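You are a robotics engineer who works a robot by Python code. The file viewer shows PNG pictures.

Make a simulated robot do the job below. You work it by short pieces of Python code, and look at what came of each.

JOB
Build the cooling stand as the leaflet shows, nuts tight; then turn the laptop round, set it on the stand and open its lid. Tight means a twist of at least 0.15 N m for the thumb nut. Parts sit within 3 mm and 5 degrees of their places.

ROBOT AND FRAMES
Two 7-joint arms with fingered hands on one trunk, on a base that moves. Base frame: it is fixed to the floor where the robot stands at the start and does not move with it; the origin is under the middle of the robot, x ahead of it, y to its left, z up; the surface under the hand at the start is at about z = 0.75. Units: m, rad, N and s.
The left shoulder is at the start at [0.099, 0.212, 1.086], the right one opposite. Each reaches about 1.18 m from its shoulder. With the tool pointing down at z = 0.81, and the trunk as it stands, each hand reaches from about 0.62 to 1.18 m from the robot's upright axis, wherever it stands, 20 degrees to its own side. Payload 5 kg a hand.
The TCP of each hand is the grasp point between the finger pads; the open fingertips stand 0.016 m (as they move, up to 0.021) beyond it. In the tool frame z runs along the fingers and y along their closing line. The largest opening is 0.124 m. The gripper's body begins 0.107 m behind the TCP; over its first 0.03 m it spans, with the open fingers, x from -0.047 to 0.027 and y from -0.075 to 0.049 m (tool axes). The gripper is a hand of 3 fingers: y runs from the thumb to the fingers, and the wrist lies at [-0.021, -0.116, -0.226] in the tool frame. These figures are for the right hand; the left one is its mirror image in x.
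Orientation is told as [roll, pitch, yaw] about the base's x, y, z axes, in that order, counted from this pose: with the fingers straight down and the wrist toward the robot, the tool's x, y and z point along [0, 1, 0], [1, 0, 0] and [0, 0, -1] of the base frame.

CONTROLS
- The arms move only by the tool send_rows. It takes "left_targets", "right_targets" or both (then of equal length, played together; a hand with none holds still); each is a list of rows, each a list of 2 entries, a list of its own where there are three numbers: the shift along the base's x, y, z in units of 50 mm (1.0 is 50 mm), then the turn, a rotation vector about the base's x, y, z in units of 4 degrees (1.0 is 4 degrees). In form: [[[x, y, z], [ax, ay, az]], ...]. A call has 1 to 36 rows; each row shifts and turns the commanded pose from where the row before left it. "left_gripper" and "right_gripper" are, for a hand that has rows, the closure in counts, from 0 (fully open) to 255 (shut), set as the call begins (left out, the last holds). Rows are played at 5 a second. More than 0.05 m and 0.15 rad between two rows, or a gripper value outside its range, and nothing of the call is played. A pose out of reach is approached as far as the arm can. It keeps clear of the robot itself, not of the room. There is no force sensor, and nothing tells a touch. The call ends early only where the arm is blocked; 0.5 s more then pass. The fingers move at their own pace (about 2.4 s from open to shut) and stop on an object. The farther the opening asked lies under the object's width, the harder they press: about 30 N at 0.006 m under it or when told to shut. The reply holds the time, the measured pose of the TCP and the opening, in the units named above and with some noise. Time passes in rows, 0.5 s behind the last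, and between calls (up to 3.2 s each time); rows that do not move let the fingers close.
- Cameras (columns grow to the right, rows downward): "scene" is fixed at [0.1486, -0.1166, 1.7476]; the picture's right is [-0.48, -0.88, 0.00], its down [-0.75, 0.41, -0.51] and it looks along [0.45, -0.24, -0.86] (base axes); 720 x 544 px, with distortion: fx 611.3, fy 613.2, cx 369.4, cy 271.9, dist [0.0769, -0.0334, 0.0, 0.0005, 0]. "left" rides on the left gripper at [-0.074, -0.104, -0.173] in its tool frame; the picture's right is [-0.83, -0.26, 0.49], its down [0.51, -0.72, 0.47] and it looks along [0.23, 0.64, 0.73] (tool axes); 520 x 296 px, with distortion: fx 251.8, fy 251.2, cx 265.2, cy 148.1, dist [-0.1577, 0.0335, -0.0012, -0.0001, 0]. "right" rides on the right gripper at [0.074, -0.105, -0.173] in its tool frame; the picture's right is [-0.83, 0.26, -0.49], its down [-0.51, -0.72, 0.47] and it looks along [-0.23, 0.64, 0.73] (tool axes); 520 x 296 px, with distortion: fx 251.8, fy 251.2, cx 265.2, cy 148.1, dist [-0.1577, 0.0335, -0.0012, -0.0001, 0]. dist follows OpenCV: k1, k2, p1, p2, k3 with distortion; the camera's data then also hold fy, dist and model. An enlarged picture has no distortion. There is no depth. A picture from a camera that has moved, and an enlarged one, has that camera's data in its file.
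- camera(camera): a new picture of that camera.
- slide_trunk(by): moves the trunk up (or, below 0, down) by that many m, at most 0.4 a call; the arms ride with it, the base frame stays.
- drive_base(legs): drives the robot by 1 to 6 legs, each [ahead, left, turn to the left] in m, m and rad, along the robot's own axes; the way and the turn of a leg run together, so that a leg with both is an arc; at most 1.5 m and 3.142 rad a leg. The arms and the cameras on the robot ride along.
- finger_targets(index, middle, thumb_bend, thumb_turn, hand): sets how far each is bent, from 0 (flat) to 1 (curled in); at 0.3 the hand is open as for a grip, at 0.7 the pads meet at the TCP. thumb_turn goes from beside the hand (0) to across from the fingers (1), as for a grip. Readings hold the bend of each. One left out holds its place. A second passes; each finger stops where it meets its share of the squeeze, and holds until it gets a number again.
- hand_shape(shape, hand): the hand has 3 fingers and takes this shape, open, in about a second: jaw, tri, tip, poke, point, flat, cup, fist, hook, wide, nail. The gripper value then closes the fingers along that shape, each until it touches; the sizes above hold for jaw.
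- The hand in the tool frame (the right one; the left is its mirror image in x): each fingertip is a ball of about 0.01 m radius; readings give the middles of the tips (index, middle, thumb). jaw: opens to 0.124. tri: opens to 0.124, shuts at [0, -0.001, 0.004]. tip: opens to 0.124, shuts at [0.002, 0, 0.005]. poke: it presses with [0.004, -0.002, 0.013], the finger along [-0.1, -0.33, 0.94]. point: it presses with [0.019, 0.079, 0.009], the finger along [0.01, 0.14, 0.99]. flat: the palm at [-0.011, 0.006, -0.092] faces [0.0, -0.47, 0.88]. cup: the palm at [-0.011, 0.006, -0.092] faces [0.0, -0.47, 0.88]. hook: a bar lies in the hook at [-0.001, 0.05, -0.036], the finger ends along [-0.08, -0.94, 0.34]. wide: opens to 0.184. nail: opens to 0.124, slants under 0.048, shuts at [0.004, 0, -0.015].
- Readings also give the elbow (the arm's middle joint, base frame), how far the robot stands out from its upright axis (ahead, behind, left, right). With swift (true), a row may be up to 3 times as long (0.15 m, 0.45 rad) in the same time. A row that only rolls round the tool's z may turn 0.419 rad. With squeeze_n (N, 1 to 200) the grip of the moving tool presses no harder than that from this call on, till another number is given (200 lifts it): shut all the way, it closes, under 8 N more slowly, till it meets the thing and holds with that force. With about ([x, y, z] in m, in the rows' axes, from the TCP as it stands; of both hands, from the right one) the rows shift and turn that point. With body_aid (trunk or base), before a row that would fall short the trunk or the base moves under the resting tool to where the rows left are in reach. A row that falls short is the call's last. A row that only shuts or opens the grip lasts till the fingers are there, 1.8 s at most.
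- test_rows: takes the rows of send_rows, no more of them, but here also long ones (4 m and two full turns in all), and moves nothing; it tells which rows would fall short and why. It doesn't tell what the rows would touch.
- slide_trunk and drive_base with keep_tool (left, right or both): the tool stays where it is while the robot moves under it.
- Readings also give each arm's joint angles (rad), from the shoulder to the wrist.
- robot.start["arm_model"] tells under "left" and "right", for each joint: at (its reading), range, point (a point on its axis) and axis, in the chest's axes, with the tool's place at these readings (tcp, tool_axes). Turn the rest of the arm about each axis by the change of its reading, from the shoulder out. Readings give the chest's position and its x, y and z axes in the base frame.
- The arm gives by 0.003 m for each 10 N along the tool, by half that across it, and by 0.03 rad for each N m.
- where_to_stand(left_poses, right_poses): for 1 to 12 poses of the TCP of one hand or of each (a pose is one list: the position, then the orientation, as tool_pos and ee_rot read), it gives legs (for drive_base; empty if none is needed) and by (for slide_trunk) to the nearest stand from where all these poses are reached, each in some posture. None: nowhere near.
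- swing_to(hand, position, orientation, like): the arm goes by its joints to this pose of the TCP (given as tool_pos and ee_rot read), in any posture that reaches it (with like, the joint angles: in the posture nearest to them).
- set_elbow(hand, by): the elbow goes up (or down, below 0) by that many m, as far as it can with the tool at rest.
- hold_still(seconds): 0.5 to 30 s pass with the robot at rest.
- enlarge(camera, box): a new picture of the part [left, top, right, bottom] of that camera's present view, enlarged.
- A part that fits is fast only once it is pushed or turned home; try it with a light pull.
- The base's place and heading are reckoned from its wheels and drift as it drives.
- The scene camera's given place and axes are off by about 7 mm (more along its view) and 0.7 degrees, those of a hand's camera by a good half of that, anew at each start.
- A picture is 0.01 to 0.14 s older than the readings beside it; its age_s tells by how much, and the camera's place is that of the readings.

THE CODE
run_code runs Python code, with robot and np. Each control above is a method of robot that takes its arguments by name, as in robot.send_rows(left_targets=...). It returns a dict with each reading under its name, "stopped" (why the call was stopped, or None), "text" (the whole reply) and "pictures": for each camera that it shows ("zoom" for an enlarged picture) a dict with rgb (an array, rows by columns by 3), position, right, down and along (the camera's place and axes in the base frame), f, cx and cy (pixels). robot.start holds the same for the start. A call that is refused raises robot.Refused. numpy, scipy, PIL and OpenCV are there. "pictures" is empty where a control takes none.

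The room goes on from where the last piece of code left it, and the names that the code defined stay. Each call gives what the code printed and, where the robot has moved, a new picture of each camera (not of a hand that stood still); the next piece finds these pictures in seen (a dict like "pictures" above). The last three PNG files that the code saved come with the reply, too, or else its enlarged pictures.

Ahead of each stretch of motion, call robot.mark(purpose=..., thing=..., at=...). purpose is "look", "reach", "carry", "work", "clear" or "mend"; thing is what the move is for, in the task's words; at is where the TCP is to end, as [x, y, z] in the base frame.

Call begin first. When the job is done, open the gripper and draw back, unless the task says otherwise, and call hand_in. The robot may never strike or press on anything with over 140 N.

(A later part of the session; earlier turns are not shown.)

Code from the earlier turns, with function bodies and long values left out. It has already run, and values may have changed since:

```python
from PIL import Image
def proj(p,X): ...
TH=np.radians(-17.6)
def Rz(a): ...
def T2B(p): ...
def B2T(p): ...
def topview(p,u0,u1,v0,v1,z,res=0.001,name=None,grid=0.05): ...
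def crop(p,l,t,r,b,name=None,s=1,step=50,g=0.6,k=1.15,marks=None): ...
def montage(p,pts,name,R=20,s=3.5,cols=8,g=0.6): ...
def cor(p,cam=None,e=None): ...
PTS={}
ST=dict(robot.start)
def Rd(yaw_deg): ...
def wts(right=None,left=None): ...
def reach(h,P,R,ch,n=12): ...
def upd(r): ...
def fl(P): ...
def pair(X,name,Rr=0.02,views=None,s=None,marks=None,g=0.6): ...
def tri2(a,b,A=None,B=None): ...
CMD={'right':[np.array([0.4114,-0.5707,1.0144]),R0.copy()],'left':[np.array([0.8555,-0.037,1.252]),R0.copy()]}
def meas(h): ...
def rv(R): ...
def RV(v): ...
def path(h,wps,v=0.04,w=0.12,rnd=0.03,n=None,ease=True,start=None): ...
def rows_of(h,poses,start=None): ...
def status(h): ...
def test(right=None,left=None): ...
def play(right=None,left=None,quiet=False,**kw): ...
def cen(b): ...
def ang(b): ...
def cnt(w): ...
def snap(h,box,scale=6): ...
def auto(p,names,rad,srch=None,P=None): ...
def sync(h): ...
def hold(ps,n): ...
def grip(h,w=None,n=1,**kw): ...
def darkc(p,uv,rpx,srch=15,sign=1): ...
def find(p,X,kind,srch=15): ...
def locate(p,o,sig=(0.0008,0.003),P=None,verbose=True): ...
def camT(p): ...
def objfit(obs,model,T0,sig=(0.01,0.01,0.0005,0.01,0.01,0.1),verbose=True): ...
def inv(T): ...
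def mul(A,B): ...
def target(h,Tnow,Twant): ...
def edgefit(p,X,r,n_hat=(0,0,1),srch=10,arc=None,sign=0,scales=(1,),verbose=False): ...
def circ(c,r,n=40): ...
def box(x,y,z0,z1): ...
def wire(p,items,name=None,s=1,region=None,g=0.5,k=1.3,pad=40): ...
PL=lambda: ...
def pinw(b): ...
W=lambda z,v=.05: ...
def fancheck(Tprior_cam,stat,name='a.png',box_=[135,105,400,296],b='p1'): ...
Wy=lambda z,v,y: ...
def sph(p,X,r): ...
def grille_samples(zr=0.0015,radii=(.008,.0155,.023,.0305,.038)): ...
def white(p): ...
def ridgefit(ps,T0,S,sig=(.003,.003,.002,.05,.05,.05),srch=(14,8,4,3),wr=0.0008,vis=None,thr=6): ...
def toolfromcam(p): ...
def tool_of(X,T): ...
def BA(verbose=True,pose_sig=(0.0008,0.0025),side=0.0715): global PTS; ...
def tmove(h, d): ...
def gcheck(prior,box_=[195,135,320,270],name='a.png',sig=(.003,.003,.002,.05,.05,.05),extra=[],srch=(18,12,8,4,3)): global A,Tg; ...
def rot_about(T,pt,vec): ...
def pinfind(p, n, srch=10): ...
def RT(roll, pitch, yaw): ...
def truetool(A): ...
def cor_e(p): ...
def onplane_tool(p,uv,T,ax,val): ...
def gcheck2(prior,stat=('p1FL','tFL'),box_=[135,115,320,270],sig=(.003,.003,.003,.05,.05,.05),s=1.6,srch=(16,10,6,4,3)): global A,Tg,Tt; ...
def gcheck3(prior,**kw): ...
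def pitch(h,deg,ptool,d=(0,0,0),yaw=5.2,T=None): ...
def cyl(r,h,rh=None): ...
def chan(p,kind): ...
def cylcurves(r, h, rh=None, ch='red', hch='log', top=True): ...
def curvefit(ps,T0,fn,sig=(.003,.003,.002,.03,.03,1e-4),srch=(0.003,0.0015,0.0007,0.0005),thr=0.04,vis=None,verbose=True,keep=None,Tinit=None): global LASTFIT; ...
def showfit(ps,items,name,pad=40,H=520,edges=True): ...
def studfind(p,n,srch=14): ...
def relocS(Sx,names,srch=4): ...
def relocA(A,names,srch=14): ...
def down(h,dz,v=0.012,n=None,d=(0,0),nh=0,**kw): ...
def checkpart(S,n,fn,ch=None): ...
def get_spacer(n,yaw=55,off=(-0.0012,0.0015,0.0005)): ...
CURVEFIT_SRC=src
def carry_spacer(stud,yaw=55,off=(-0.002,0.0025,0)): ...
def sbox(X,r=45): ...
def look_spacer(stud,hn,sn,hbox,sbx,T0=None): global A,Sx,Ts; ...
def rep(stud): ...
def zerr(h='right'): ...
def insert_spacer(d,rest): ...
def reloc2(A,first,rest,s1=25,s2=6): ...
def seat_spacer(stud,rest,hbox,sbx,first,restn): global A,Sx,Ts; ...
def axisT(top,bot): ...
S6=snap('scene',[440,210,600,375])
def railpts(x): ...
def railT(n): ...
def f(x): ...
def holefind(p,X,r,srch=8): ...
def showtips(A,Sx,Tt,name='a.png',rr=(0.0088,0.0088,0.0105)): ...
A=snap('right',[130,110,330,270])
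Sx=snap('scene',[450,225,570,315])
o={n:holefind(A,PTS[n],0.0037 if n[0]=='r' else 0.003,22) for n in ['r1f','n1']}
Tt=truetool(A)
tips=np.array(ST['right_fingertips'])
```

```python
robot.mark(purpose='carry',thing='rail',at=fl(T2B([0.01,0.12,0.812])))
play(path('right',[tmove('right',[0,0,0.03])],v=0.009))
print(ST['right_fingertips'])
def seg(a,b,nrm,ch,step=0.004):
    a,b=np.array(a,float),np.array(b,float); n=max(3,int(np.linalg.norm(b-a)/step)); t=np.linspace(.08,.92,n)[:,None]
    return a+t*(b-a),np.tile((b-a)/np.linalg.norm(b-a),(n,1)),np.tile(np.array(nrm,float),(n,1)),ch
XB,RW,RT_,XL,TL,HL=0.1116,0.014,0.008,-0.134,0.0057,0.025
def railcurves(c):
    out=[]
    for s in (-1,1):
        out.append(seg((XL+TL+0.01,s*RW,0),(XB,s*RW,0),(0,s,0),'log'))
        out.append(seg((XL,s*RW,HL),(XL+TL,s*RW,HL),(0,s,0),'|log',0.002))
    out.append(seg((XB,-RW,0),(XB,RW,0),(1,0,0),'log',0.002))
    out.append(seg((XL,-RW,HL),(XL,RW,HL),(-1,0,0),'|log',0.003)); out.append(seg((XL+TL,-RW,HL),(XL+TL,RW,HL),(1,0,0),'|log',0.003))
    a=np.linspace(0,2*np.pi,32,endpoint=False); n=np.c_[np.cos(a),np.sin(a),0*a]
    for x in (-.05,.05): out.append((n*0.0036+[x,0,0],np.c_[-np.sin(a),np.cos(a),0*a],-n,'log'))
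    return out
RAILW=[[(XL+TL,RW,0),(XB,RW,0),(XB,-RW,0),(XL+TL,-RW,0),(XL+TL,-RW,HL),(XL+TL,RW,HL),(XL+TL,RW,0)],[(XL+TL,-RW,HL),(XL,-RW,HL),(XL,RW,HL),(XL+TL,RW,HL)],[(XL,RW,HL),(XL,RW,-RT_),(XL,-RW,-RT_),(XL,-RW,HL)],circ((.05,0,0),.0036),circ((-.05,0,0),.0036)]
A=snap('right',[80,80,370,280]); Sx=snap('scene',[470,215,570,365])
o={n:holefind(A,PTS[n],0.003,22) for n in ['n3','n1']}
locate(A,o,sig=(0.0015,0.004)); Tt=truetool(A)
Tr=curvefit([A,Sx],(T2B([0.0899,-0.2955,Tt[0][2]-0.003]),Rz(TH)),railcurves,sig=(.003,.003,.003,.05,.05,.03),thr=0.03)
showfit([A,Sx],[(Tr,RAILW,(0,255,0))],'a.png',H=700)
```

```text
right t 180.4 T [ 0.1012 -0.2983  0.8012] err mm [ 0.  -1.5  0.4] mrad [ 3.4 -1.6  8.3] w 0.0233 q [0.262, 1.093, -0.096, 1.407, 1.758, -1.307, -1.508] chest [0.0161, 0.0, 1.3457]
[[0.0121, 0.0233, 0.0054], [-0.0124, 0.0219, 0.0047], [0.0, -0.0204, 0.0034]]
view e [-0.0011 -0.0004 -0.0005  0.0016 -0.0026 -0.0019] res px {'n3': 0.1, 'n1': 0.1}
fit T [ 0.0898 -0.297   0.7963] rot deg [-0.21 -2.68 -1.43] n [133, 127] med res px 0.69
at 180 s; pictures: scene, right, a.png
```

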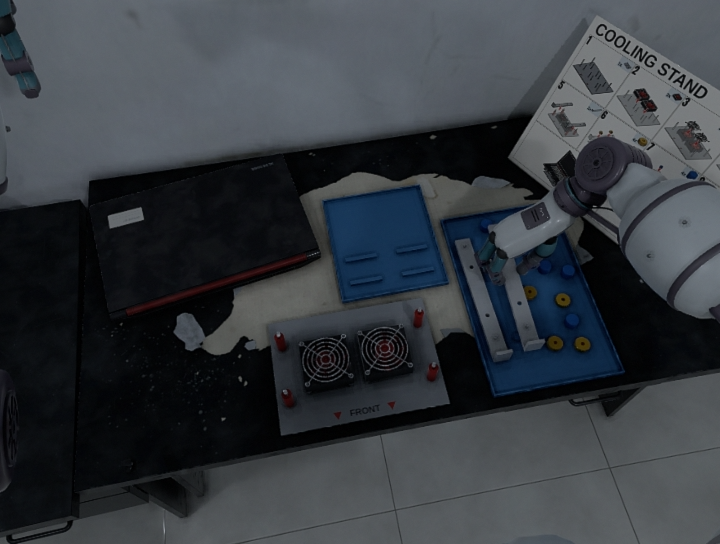

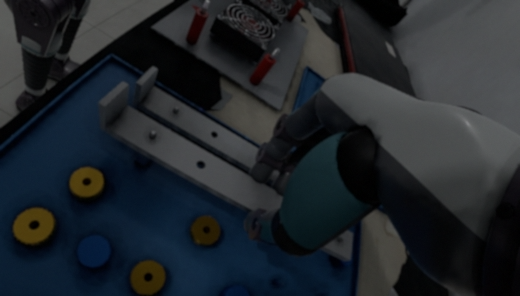

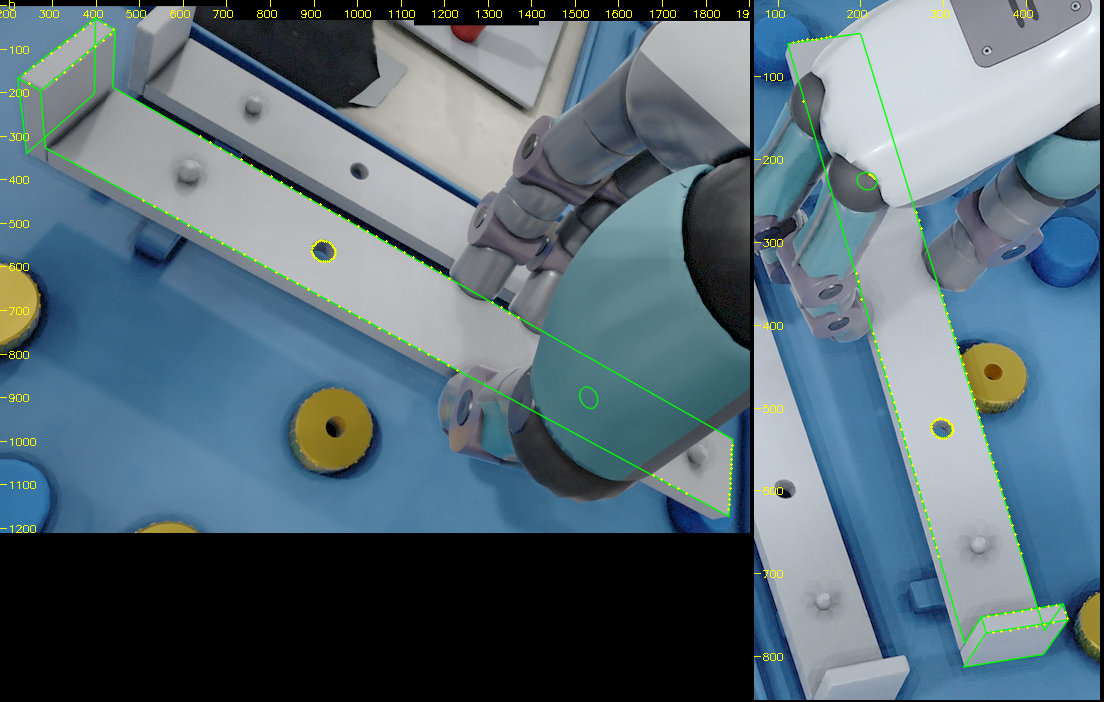

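```python
def standT(side,z):
    a,b=PTS['tB'+side],PTS['tF'+side]; d=a-b; c=(a+b)/2; return np.r_[c[:2],z],Rz(np.arctan2(d[1],d[0]))
HT=mul(inv(Tt),Tr); print('rail in tool',HT[0])
Tw=standT('L',0.8205+0.008+0.008)
G=target('right',Tr,Tw); P0=CMD['right'][0]
ps=path('right',[(P0+[0,0,0.035],G[1]),(np.r_[(P0+Rz(TH)@[-0.015,0.06,0])[:2],0.87],G[1]),(G[0]+Rz(TH)@[0.005,-0.05,0.028],G[1]),G],v=0.035,rnd=0.02)
print(len(ps),test(ps))
play(hold(ps,1),squeeze_n=24,right_gripper=255)
print(ST['right_fingertips'])
A=snap('right',[60,60,370,296]); Sx=snap('scene',[240,290,360,440])
crop(A,0,0,A['rgb'].shape[1],A['rgb'].shape[0],'a.png',s=0.5,step=100,marks=[proj(cor(A),PTS[n]) for n in PTS if n[0] in 'pt'])
crop(Sx,0,0,Sx['rgb'].shape[1],Sx['rgb'].shape[0],'b.png',s=0.8,step=100)
```

```text
rail in tool [0.0116 0.0007 0.0044]
16 every row is in reach
right fingertips at the last pose, as now bent (base frame): [[0.548, -0.147, 0.836], [0.572, -0.154, 0.835], [0.547, -0.192, 0.837]]
right t 184.0 T [0.0136 0.1192 0.8413] err mm [ 1.8 -1.3  0.8] mrad [1.7 1.6 4.5] w 0.0222 q [0.595, 0.757, -0.534, 1.911, 1.251, -1.264, -0.668] chest [0.0159, -0.0001, 1.3467]
[[0.0118, 0.0212, 0.0053], [-0.012, 0.0217, 0.0057], [0.0, -0.0204, 0.0034]]
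at 184 s; pictures: scene, right, a.png, b.png
```

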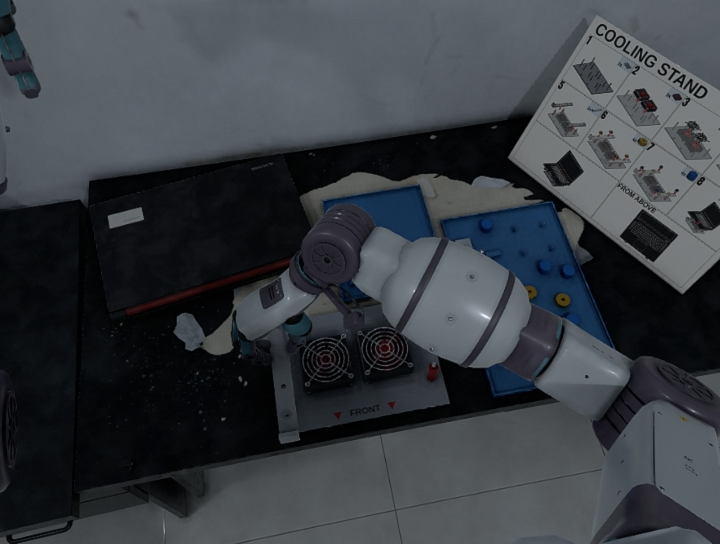

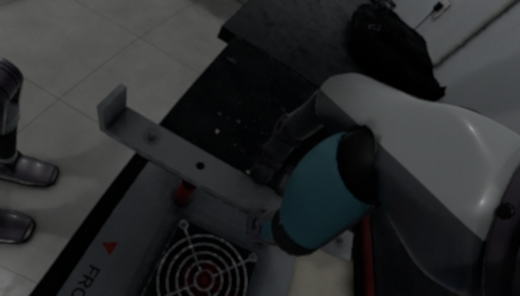

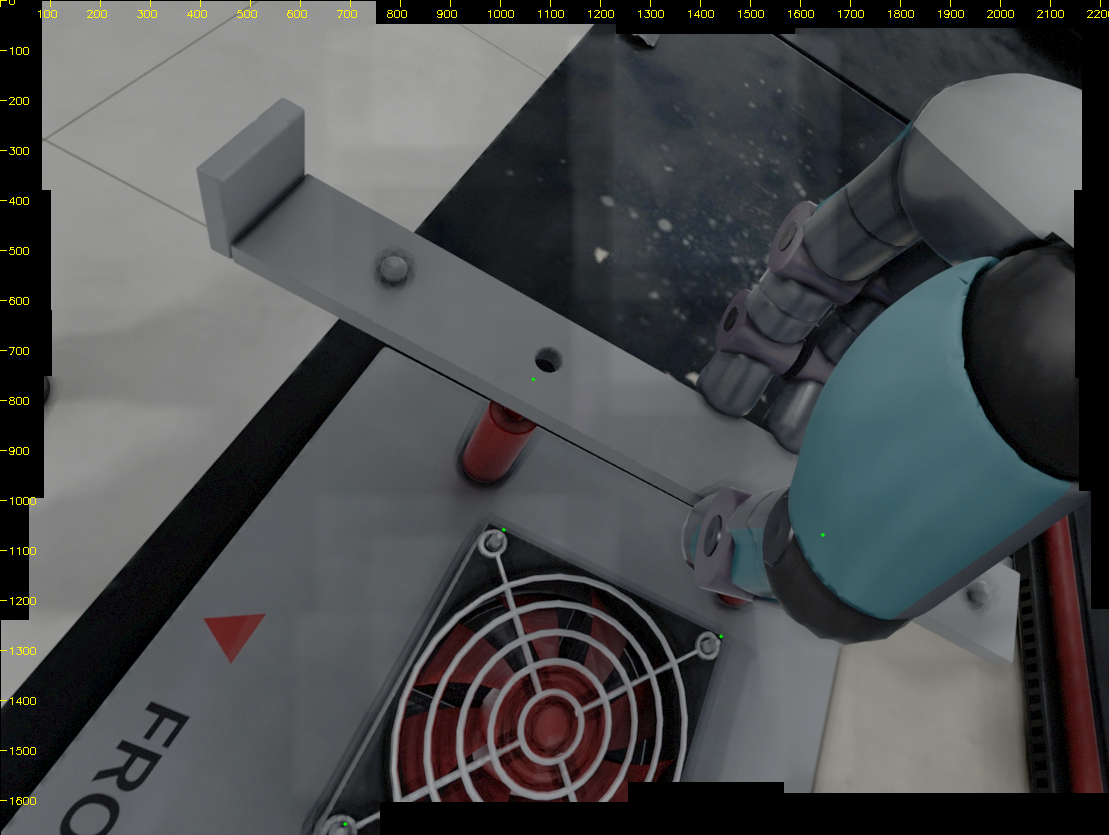

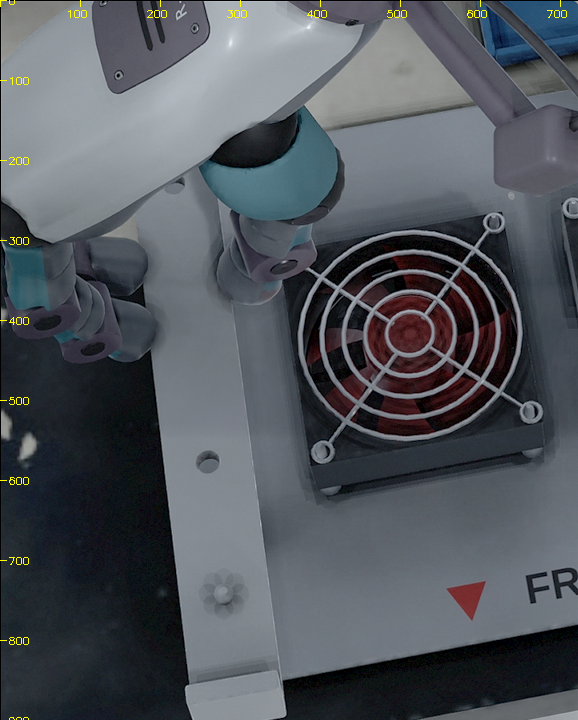

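```python
def railcurves2(c): return [(a,b,n,('|log' if i<9 and len(a)!=32 else ch)) for i,(a,b,n,ch) in enumerate(railcurves(c))]
def railrep(side):
    for k,x in (('B',.05),('F',-.05)): print(k,'hole bottom - stud top mm',(1000*Rz(TH).T@(Tr[0]+Tr[1]@[x,0,-0.008]-PTS['t'+k+side])).round(1))
    showfit([A,Sx],[(Tr,RAILW,(0,255,0))]+[((PTS['t'+k+side],Rz(TH)),[circ((0,0,0),0.003)],(0,200,255)) for k in 'BF'],'a.png',H=750)
o=reloc2(A,['p1FL','p1BL'],[],s1=14,s2=5); montage(A,o,'b.png',cols=2)
Tt=truetool(A)
Tr=curvefit([A,Sx],mul(Tt,HT),railcurves2,sig=(.003,.003,.003,.05,.05,.03),thr=0.02,srch=(0.0025,0.0015,0.0007,0.0005)); railrep('L')
```

```text
view e [ 0.0005 -0.0008  0.0002  0.0029  0.0015 -0.0006] res px {'p1FL': 0.1, 'p1BL': 0.2}
fit T [0.0012 0.1205 0.8382] rot deg [ 0.1   0.06 -0.29] n [19, 69] med res px 1.22
B hole bottom - stud top mm [1.  0.2 9.6]
F hole bottom - stud top mm [1.  0.8 9.7]
at 184 s; pictures: b.png, a.png
```

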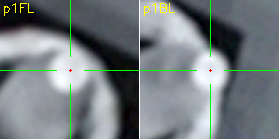

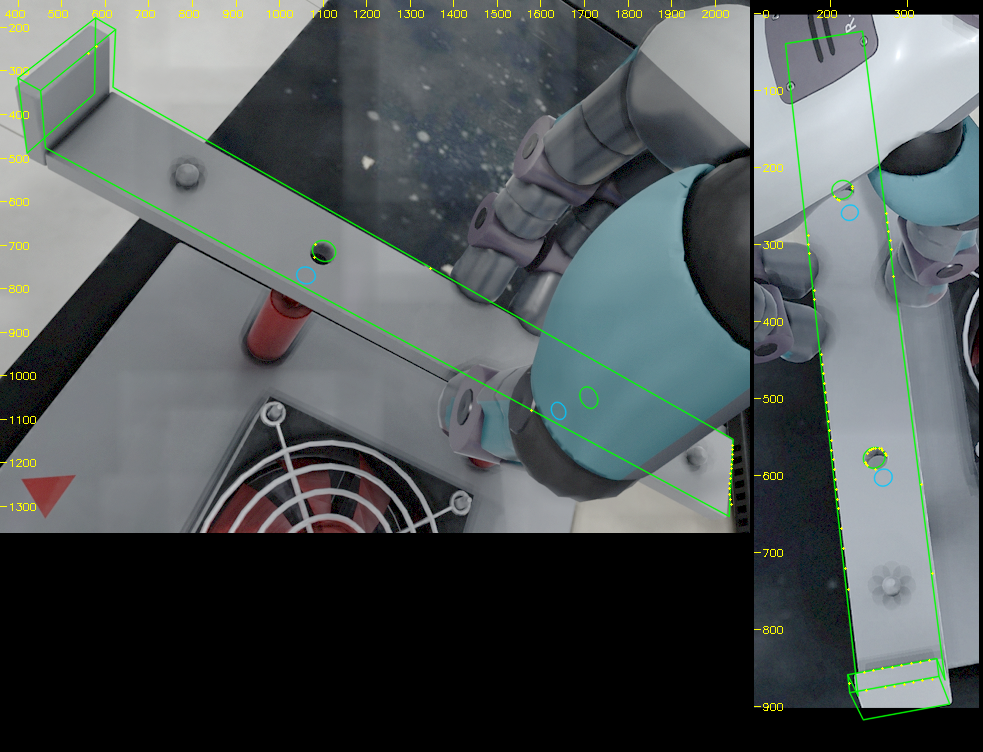

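```python
RM=dict(hf=(-.05,0,0),hb=(.05,0,0),ltfl=(XL,RW,HL),ltbl=(XL+TL,RW,HL),ltfr=(XL,-RW,HL),ltbr=(XL+TL,-RW,HL),bl=(XB,RW,0),br=(XB,-RW,0))
T0=objfit([(A,dict(hf=(1095,719),ltfl=(563,196),ltbl=(610,221),ltfr=(393,336),bl=(2039,1146),br=(2026,1325))),(Sx,dict(hf=(260,577),hb=(218,229)))],RM,Tr,sig=(.005,.005,.005,.1,.1,.1))
Tr=curvefit([A,Sx],T0,railcurves2,sig=(.003,.003,.003,.05,.05,.03),thr=0.02,srch=(0.001,0.0007,0.0005)); railrep('L')
```

```text
obj T [0.001  0.1201 0.8367] rot deg [ 1.15 -0.52 -0.22] res px [1.8 3.6 2.1 4.4 0.4 1.3 1.8 1.1]
fit T [0.001  0.1201 0.8367] rot deg [ 1.15 -0.52 -0.22] n [103, 117] med res px 1.07
B hole bottom - stud top mm [ 0.8 -0.1  8.7]
F hole bottom - stud top mm [0.8 0.4 7.8]
at 184 s; pictures: a.png
```

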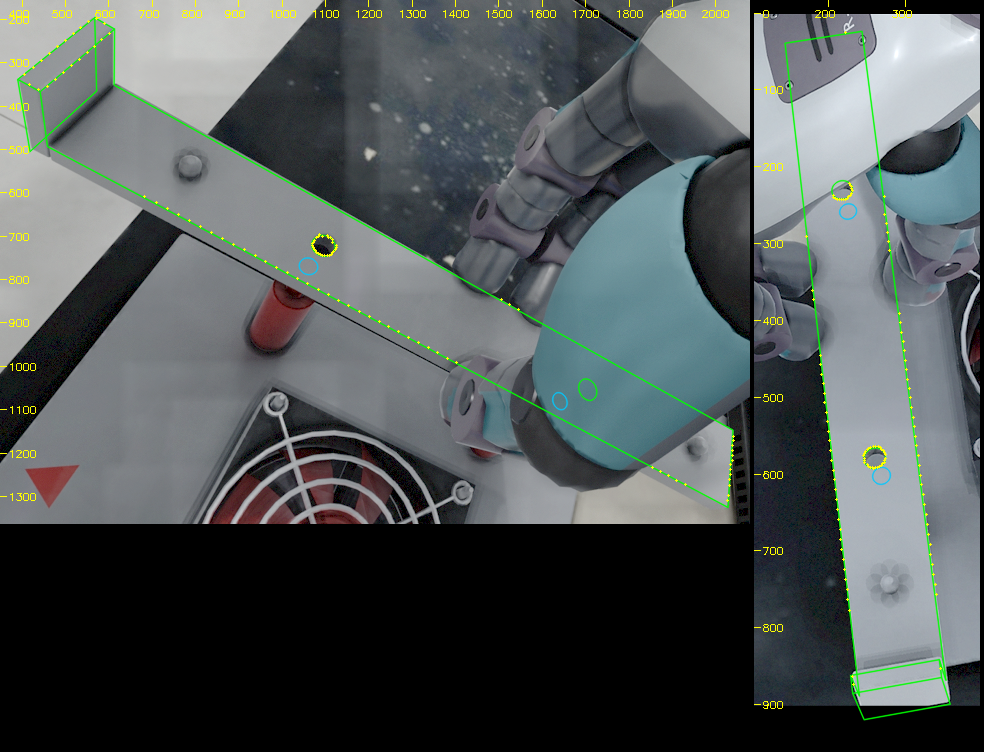

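```python
CURVEFIT_SRC=CURVEFIT_SRC.replace("s=least_squares(f,np.r_[T[0]-T0[0],rv(T[1]@T0[1].T)],x_scale=0.001);","x0=np.r_[T[0]-T0[0],rv(T[1]@T0[1].T)]; s=least_squares(lambda d:f(x0+d),np.zeros(6),x_scale=0.001); s.x=s.x+x0;")
exec(CURVEFIT_SRC)
Tr=curvefit([A,Sx],T0,railcurves2,sig=(.003,.003,.003,.05,.05,.03),thr=0.02,srch=(0.001,0.0007,0.0005)); railrep('L')
HT=mul(inv(Tt),Tr)
Tw=standT('L',0.8205+0.008+0.002)
play(hold(path('right',[target('right',Tr,Tw)],v=0.005,n=2),1))
A=snap('right',[80,70,370,280]); Sx=snap('scene',[240,300,330,450])
o=reloc2(A,['p1FL','p1BL'],[],s1=14,s2=5); Tt=truetool(A)
Tr=curvefit([A,Sx],mul(Tt,HT),railcurves2,sig=(.003,.003,.003,.05,.05,.03),thr=0.02,srch=(0.002,0.001,0.0007,0.0005)); railrep('L')
```

```text
fit T [0.0013 0.1202 0.8371] rot deg [ 2.67 -0.19 -0.17] n [128, 127] med res px 0.45
B hole bottom - stud top mm [1.1 0.4 8.8]
F hole bottom - stud top mm [1.1 0.7 8.4]
right t 184.9 T [0.0108 0.1186 0.8331] err mm [ 0.1 -2.  -0.7] mrad [5.3 0.6 0.9] w 0.0222 q [0.613, 0.749, -0.559, 1.904, 1.218, -1.29, -0.644] chest [0.0158, -0.0004, 1.3467]
view e [-0.0004 -0.0003  0.0001  0.0008 -0.0012  0.0012] res px {'p1FL': 0.1, 'p1BL': 0.1}
fit T [-0.0005  0.1198  0.8297] rot deg [ 0.2   0.19 -0.19] n [129, 110] med res px 0.49
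B hole bottom - stud top mm [-0.7 -0.4  1.1]
F hole bottom - stud top mm [-0.7 -0.   1.4]
at 185 s; pictures: scene, right, a.png
```

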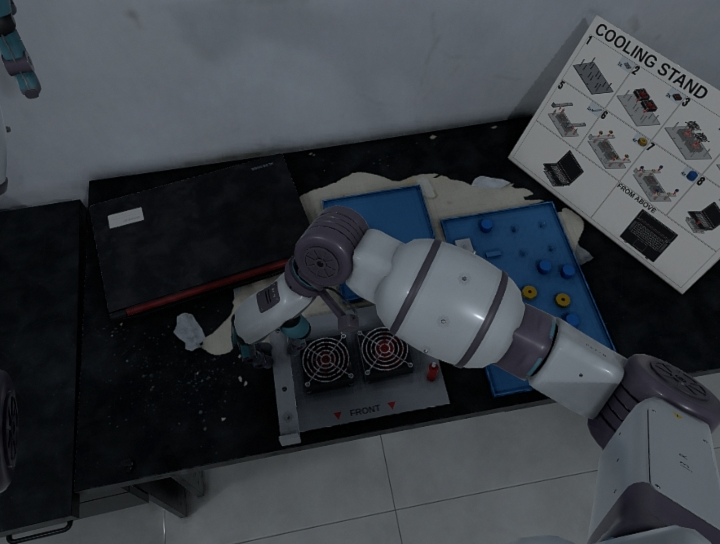

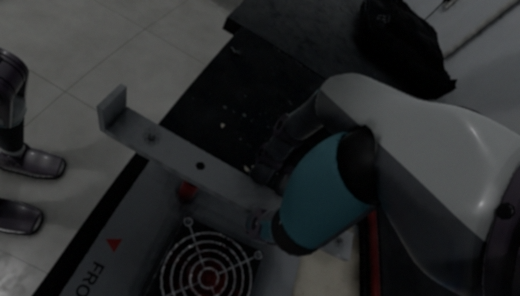

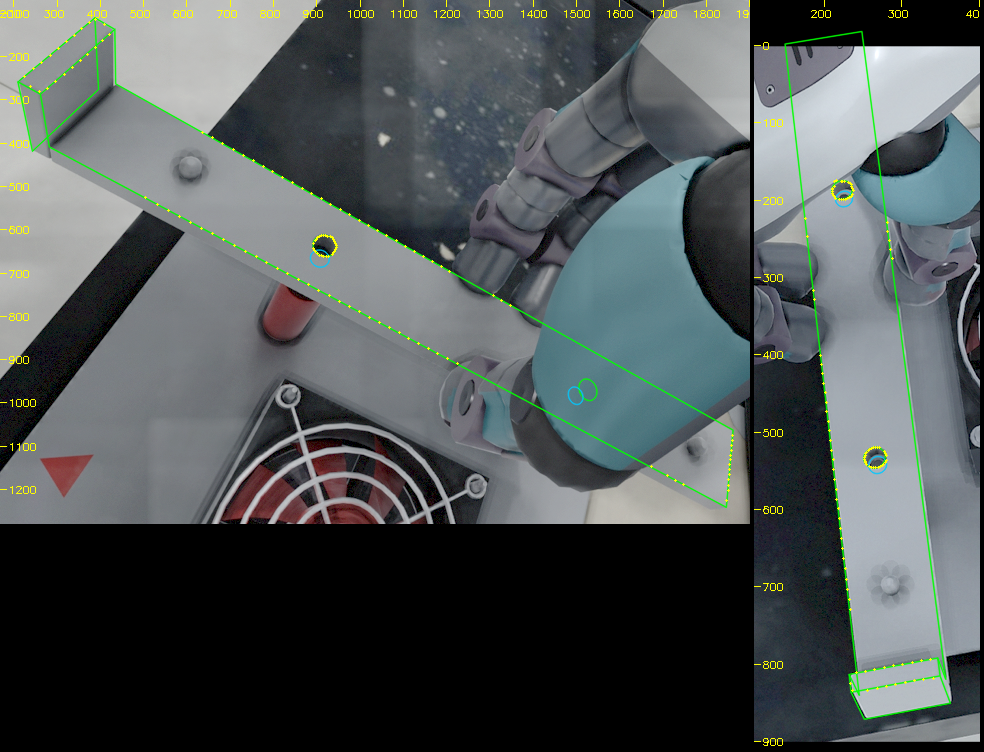

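```python
HT=mul(inv(Tt),Tr)
play(path('right',[tmove('right',[0.0005,0.0002,-0.001]),tmove('right',[0.0005,0.0002,-0.009])],v=0.004,rnd=0.001,n=3))
print(ST['right_fingertips'])
A=snap('right',[80,70,370,280]); Sx=snap('scene',[240,300,330,450])
o=reloc2(A,['p1FL','p1BL'],[],s1=14,s2=5); Tt=truetool(A)
Tr=curvefit([A,Sx],mul(Tt,HT),railcurves2,sig=(.003,.003,.003,.05,.05,.03),thr=0.02,srch=(0.002,0.001,0.0007,0.0005)); railrep('L')
```

```text
right t 185.8 T [0.0122 0.1194 0.8247] err mm [ 1.  -1.4 -0.1] mrad [ 6.3  4.6 -1.3] w 0.0222 q [0.606, 0.744, -0.564, 1.89, 1.213, -1.278, -0.656] chest [0.0159, -0.0003, 1.3467]
[[0.0118, 0.0212, 0.0053], [-0.012, 0.0217, 0.0057], [0.0, -0.0204, 0.0034]]
view e [ 0.0002 -0.0005  0.0001  0.0018  0.0005 -0.0008] res px {'p1FL': 0.1, 'p1BL': 0.2}
fit T [0.0001 0.12   0.8199] rot deg [ 0.42  0.11 -0.17] n [130, 113] med res px 0.46
B hole bottom - stud top mm [-0.2 -0.2 -8.7]
F hole bottom - stud top mm [-0.2  0.2 -8.5]
at 186 s; pictures: scene, right, a.png
```

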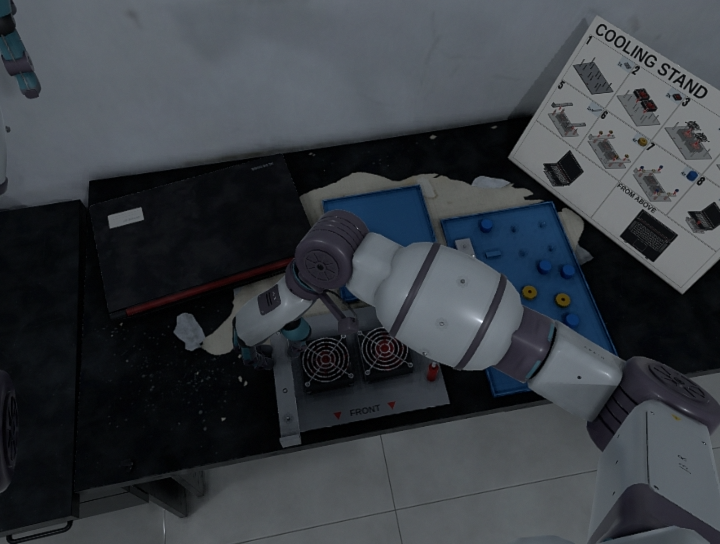

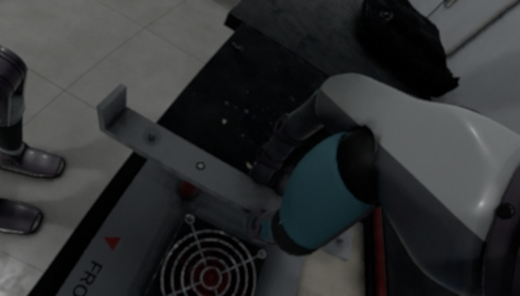

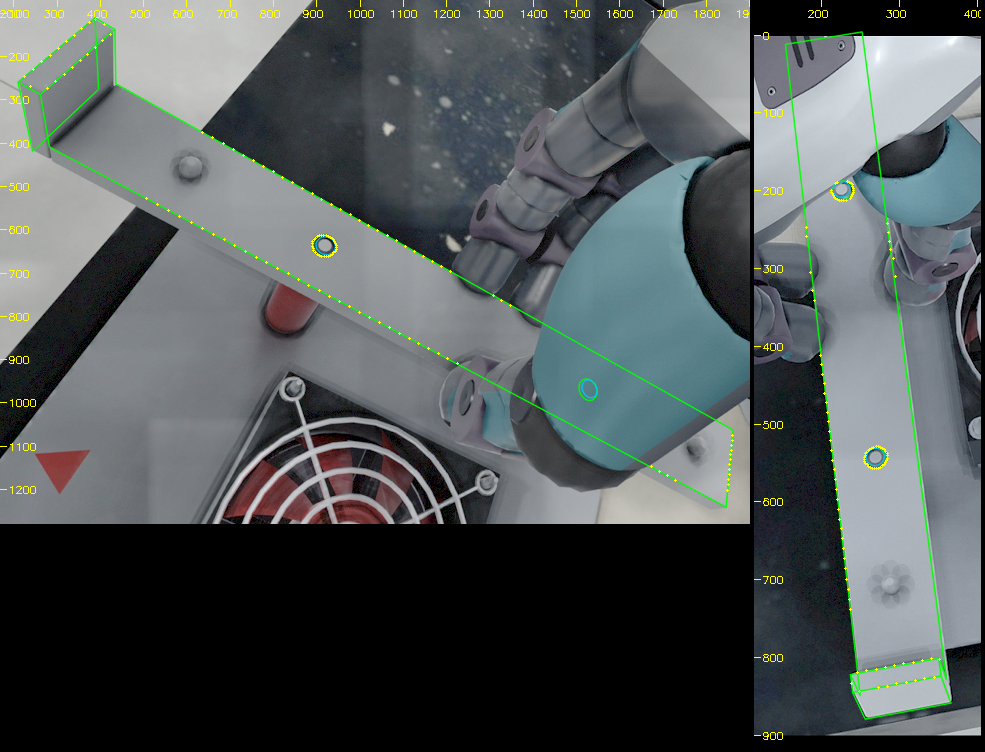

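```python
down('right',0.0108,n=3)
grip('right',0.034,2)
topview(cor(S6),0.0,0.16,-0.30,-0.18,0.759,res=0.0002,name='a.png',grid=0.01)
Sx=snap('scene',[240,300,330,450]); Tr=curvefit([Sx],standT('L',0.809),railcurves2,sig=(.003,.003,.003,.002,.002,.03),thr=0.02,srch=(0.002,0.001,0.0007,0.0005))
```

```text
right t 186.9 T [0.0112 0.1217 0.8197] err mm [0.  0.9 5.7] mrad [ 5.3  0.6 -2.1] w 0.0205 q [0.604, 0.738, -0.569, 1.88, 1.206, -1.271, -0.66] chest [0.0148, 0.0012, 1.348]
right t 188.6 T [0.0132 0.1209 0.8155] err mm [2.  0.1 1.5] mrad [ 5.4 -0.4  5. ] w 0.0352 q [0.6, 0.74, -0.571, 1.874, 1.208, -1.267, -0.675] chest [0.0154, 0.0005, 1.3471]
tips [[0.0131, 0.0273, 0.0047], [-0.012, 0.0265, 0.0038], [-0.0001, -0.0281, 0.004]] bend [0.59, 0.59, 0.59, 1.0]
fit T [0.0005 0.1201 0.8096] rot deg [-0.   -0.    0.07] n [82] med res px 0.28
at 189 s; pictures: scene, right, a.png
```

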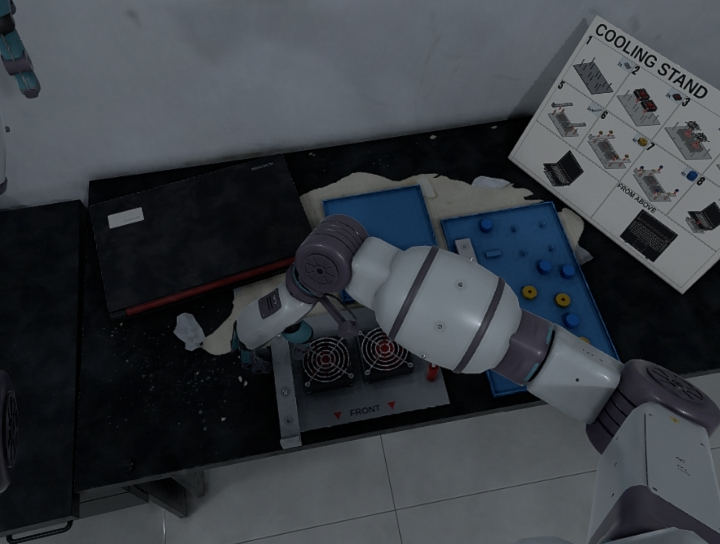

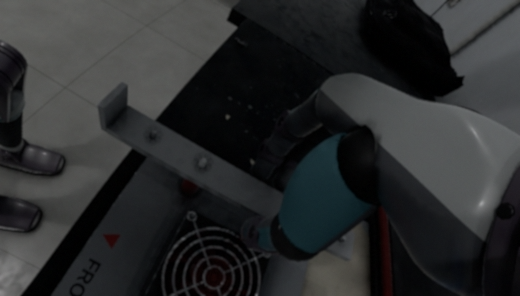

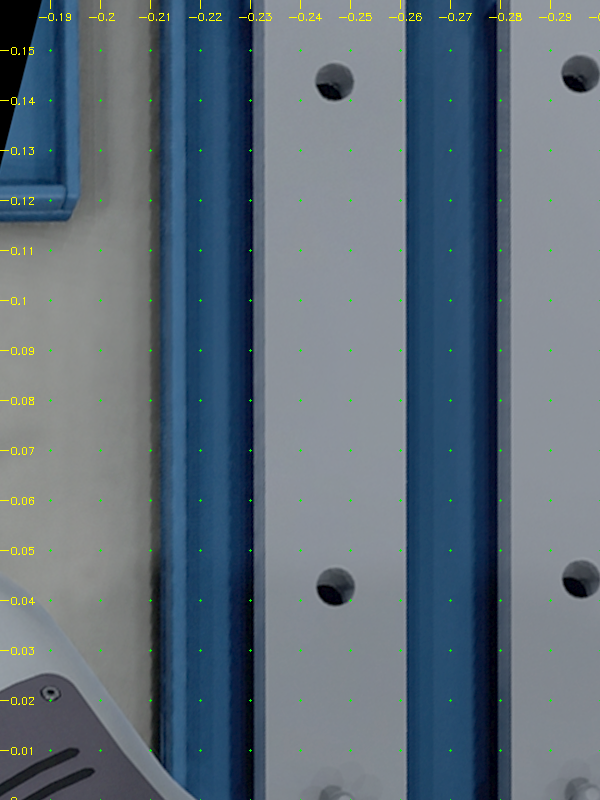

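```python
A=snap('right',[80,70,370,296]); Sx=snap('scene',[240,300,360,450])
o=reloc2(A,['tFL','p1FL'],[],s1=14,s2=5); Tt=truetool(A); print(B2T(Tt[0]))
Tr=curvefit([A,Sx],standT('L',0.809),railcurves2,sig=(.003,.003,.003,.05,.05,.03),thr=0.02,srch=(0.002,0.001,0.0007,0.0005)); railrep('L')
crop(A,700,500,1700,1400,'b.png',s=0.9,step=100); crop(Sx,150,150,720,750,'c.png',s=1.4,step=100)
```

```text
view e [-0.0002 -0.0005  0.      0.0008 -0.0006  0.0034] res px {'tFL': 0.6, 'p1FL': 0.6}
[0.0117 0.1202 0.8146]
fit T [0.0002 0.121  0.8106] rot deg [ 0.95 -0.03 -0.1 ] n [107, 84] med res px 0.39
B hole bottom - stud top mm [ -0.    0.9 -17.8]
F hole bottom - stud top mm [  0.    1.2 -17.9]
at 189 s; pictures: a.png, b.png, c.png
```

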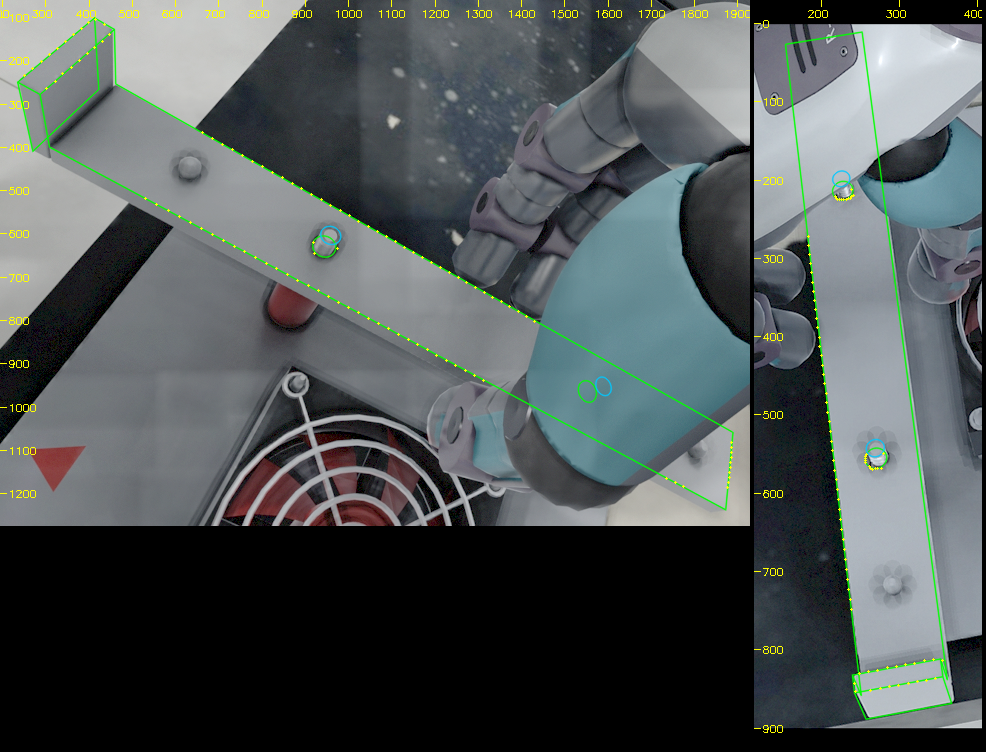

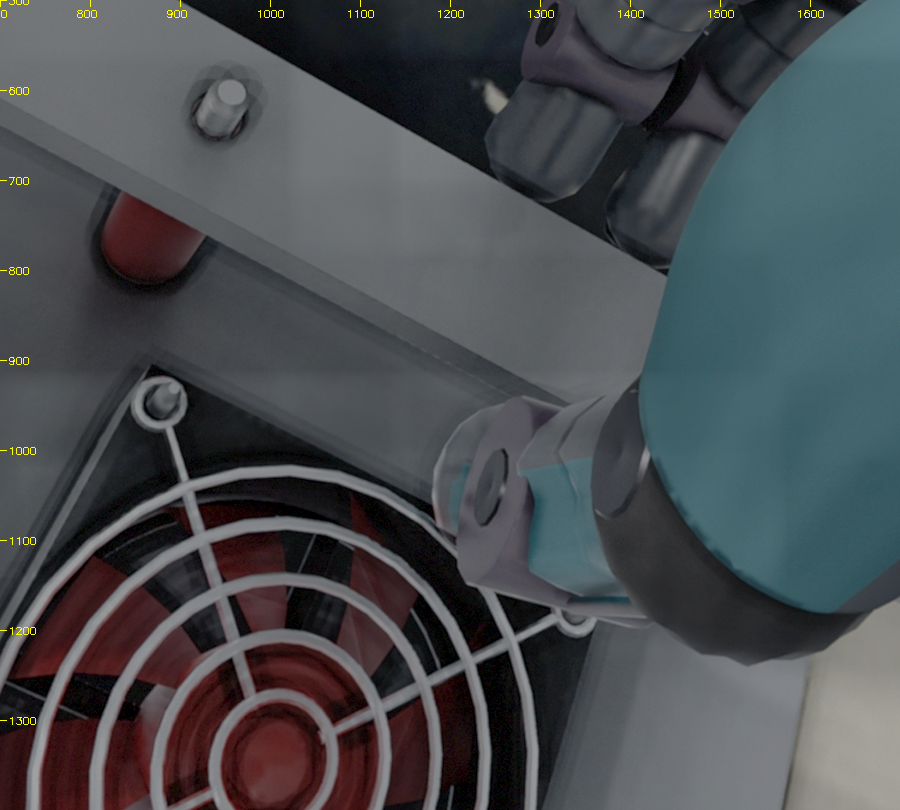

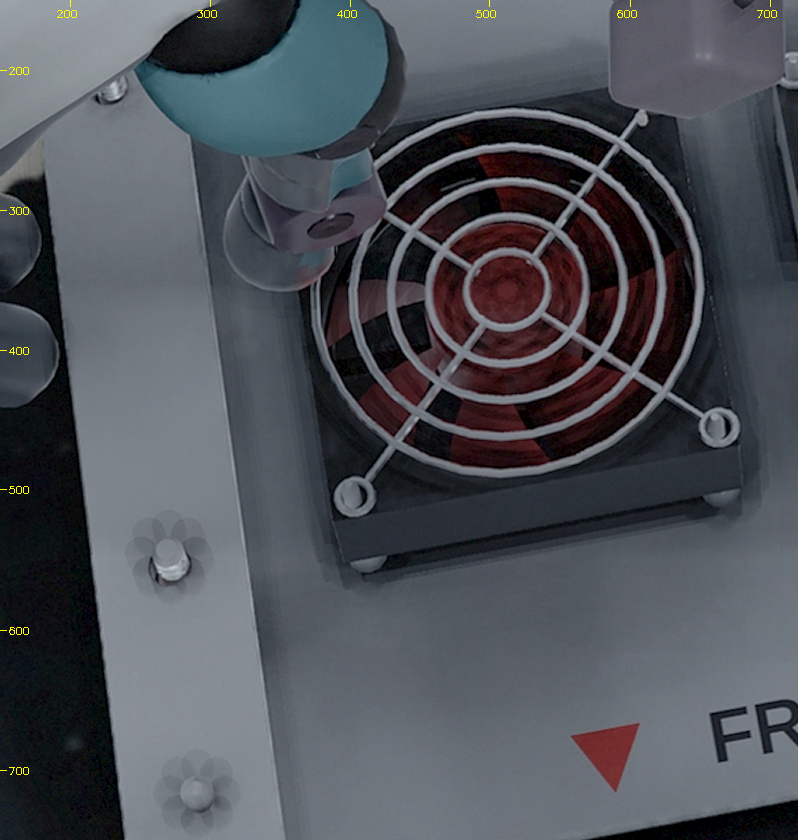

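```python
Gr=T2B([0.070,-0.2425,0.773])
robot.mark(purpose='clear',thing='rail',at=fl(CMD['right'][0]+[0,0,0.04]))
P0,Rn=CMD['right']
robot.mark(purpose='reach',thing='rail',at=fl(Gr))
ps=path('right',[(P0+[0,0,0.045],Rn),(T2B([0.02,0.07,0.872]),Rd(90)),(T2B([0.062,-0.2,0.868]),Rd(90)),(Gr+[0,0,0.06],Rd(90)),(Gr+Rz(TH)@[0,0.001,0.026],Rd(90))],v=0.04,rnd=0.018)
print(len(ps),test(ps)[:40]); play(hold(ps,1))
A=snap('right',[80,90,370,296]); Sx=snap('scene',[440,225,560,375])
o={n:holefind(A,PTS[n],0.003,22) for n in ['n1','n3','n2']}
locate(A,o,sig=(0.0015,0.004)); Tt=truetool(A); print(B2T(Tt[0]),np.degrees(Rz(TH).T@rv(Tt[1]@Rd(90).T)))
T1=railT('r1')
Tr=curvefit([A,Sx],(T1[0]+Rz(TH)@[0,0.0015,0],T1[1]),railcurves2,sig=(.003,.003,.001,.003,.003,.03),thr=0.02,srch=(0.003,0.0015,0.0007,0.0005))
showfit([A,Sx],[(Tr,RAILW,(0,255,0))],'a.png',H=700)
```

```text
14 every row is in reach
right fingertips a
right t 191.9 T [ 0.0699 -0.2428  0.798 ] err mm [-0.1 -1.3 -1. ] mrad [ 6.  -1.   3.3] w 0.0349 q [0.19, 1.101, -0.11, 1.555, 1.751, -1.223, -1.41] chest [0.0156, 0.0005, 1.3471]
view e [ 0.0065 -0.     -0.0061  0.0078 -0.0018  0.018 ] res px {'n1': 12.3, 'n3': 7.6, 'n2': 8.8}
[ 0.0741 -0.2439  0.8072] [ 1.0434  0.9638 -0.2987]
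fit T [ 0.089  -0.2434  0.768 ] rot deg [-0.   -0.09 -0.19] n [56, 107] med res px 0.54
at 192 s; pictures: scene, right, a.png
```

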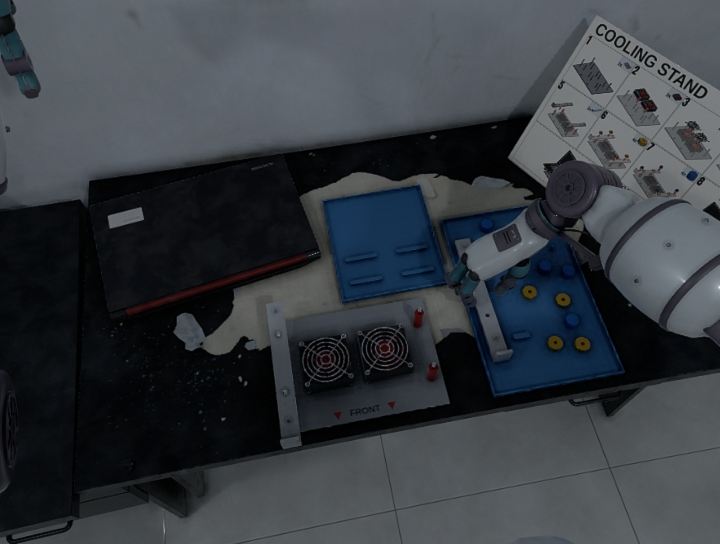

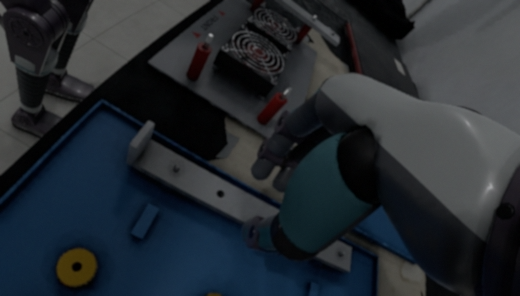

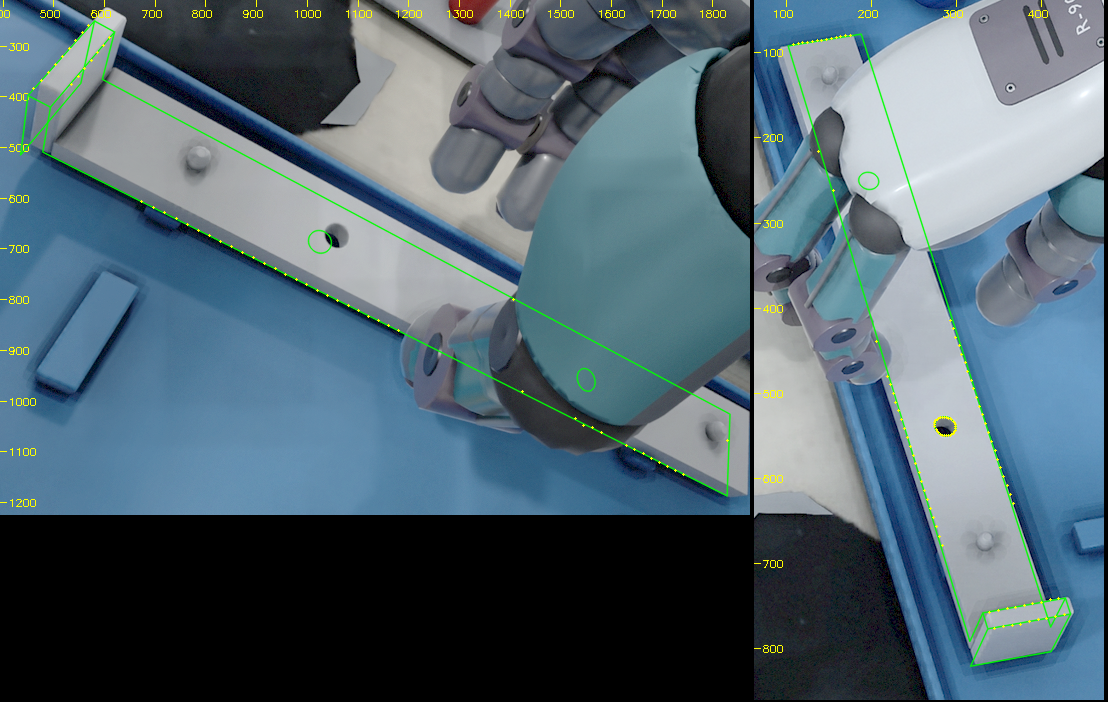

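```python
Tr=curvefit([Sx],(T1[0]+Rz(TH)@[0,0.0015,0],T1[1]),railcurves2,sig=(.003,.003,1e-4,1e-4,1e-4,.03),thr=0.02,srch=(0.002,0.001,0.0005))
A.pop('e')
P_={k:Tr[0]+Tr[1]@np.array(v) for k,v in RM.items()}
locate(A,{'hf':holefind(A,P_['hf'],0.0036,25)},P=P_)
Tq=curvefit([A],Tr,railcurves2,sig=(.002,.002,.002,.01,.01,.01),thr=0.02,srch=(0.002,0.001,0.0005))
Tt=truetool(A); Tt=mul(mul(Tr,inv(Tq)),Tt); print(B2T(Tt[0]),np.degrees(Rz(TH).T@rv(Tt[1]@Rd(90).T)))
showtips(A,Sx,Tt)
```

```text
fit T [ 0.0885 -0.2421  0.769 ] rot deg [-0.   -0.    0.83] n [128] med res px 0.25
view e [-0.0004 -0.0004  0.      0.0014 -0.0012  0.0005] res px {'hf': 0.1}
fit T [ 0.0885 -0.2423  0.7694] rot deg [0.56 0.06 0.69] n [143] med res px 0.22
[ 0.0709 -0.2419  0.7991] [-0.0331  0.1355  0.3838]
at 192 s; pictures: a.png
```

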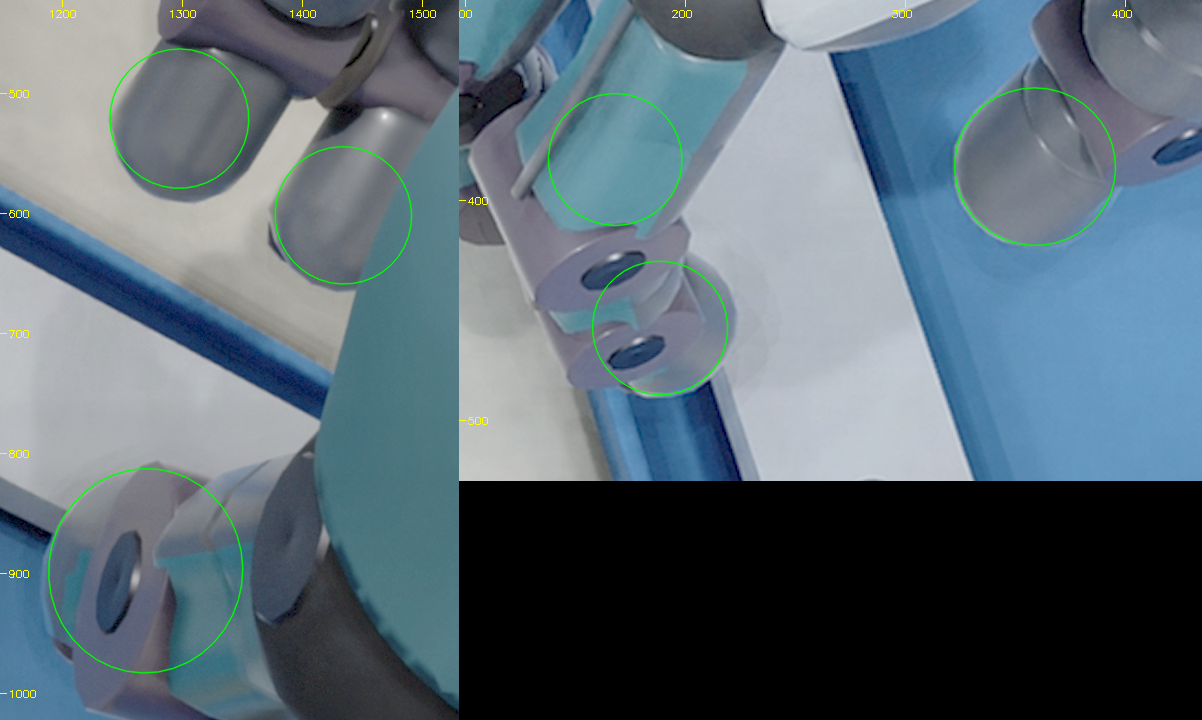

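```python
G1=target('right',Tt,(T2B([0.070,-0.2437,0.7775]),Rd(90.8))); G2=target('right',Tt,(T2B([0.070,-0.2487,0.773]),Rd(90.8)))
ps=path('right',[(G1[0]+[0,0,0.012],G1[1]),G1],v=0.009,rnd=0.002,n=3,ease=False); ps+=path('right',[G2],n=2,start=ps[-1])
play(hold(ps,1)); print(ST['right_fingertips'])
if zerr()<4: grip('right',None,1,squeeze_n=22)
A=snap('right',[80,90,370,296]); Sx=snap('scene',[440,225,560,375])
Tr=curvefit([Sx],(T2B([0.0885,-0.2455,0.769]),Tr[1]),railcurves2,sig=(.003,.003,1e-4,1e-4,1e-4,.03),thr=0.02,srch=(0.003,0.002,0.001,0.0005))
P_={k:Tr[0]+Tr[1]@np.array(v) for k,v in RM.items()}
locate(A,{'hf':holefind(A,P_['hf'],0.0036,25)},P=P_); Tt=truetool(A); print(B2T(Tt[0])); showtips(A,Sx,Tt)
```

```text
right t 193.1 T [ 0.0705 -0.2503  0.7732] err mm [ 1.4 -2.   0.3] mrad [ 4.4 -0.6  5. ] w 0.0348 q [0.199, 1.072, -0.127, 1.508, 1.738, -1.223, -1.463] chest [0.0155, 0.0004, 1.347]
[[0.0131, 0.0273, 0.0047], [-0.012, 0.0265, 0.0038], [-0.0001, -0.0281, 0.004]]
right t 194.4 T [ 0.0706 -0.2503  0.7727] err mm [ 1.5 -1.9 -0.2] mrad [4.4 1.4 5. ] w 0.0246 q [0.199, 1.072, -0.127, 1.508, 1.738, -1.223, -1.463] chest [0.0157, 0.0004, 1.347]
tips [[0.0117, 0.022, 0.004], [-0.0125, 0.0224, 0.0039], [0.0009, -0.0202, 0.0023]] bend [0.62, 0.62, 0.63, 1.0]
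fit T [ 0.0887 -0.2455  0.769 ] rot deg [-0.   -0.    1.21] n [63] med res px 0.27
view e [-0.0002 -0.0021  0.0002  0.0064 -0.0006  0.0009] res px {'hf': 0.3}
[ 0.0693 -0.2471  0.7728]
at 194 s; pictures: scene, right, a.png
```

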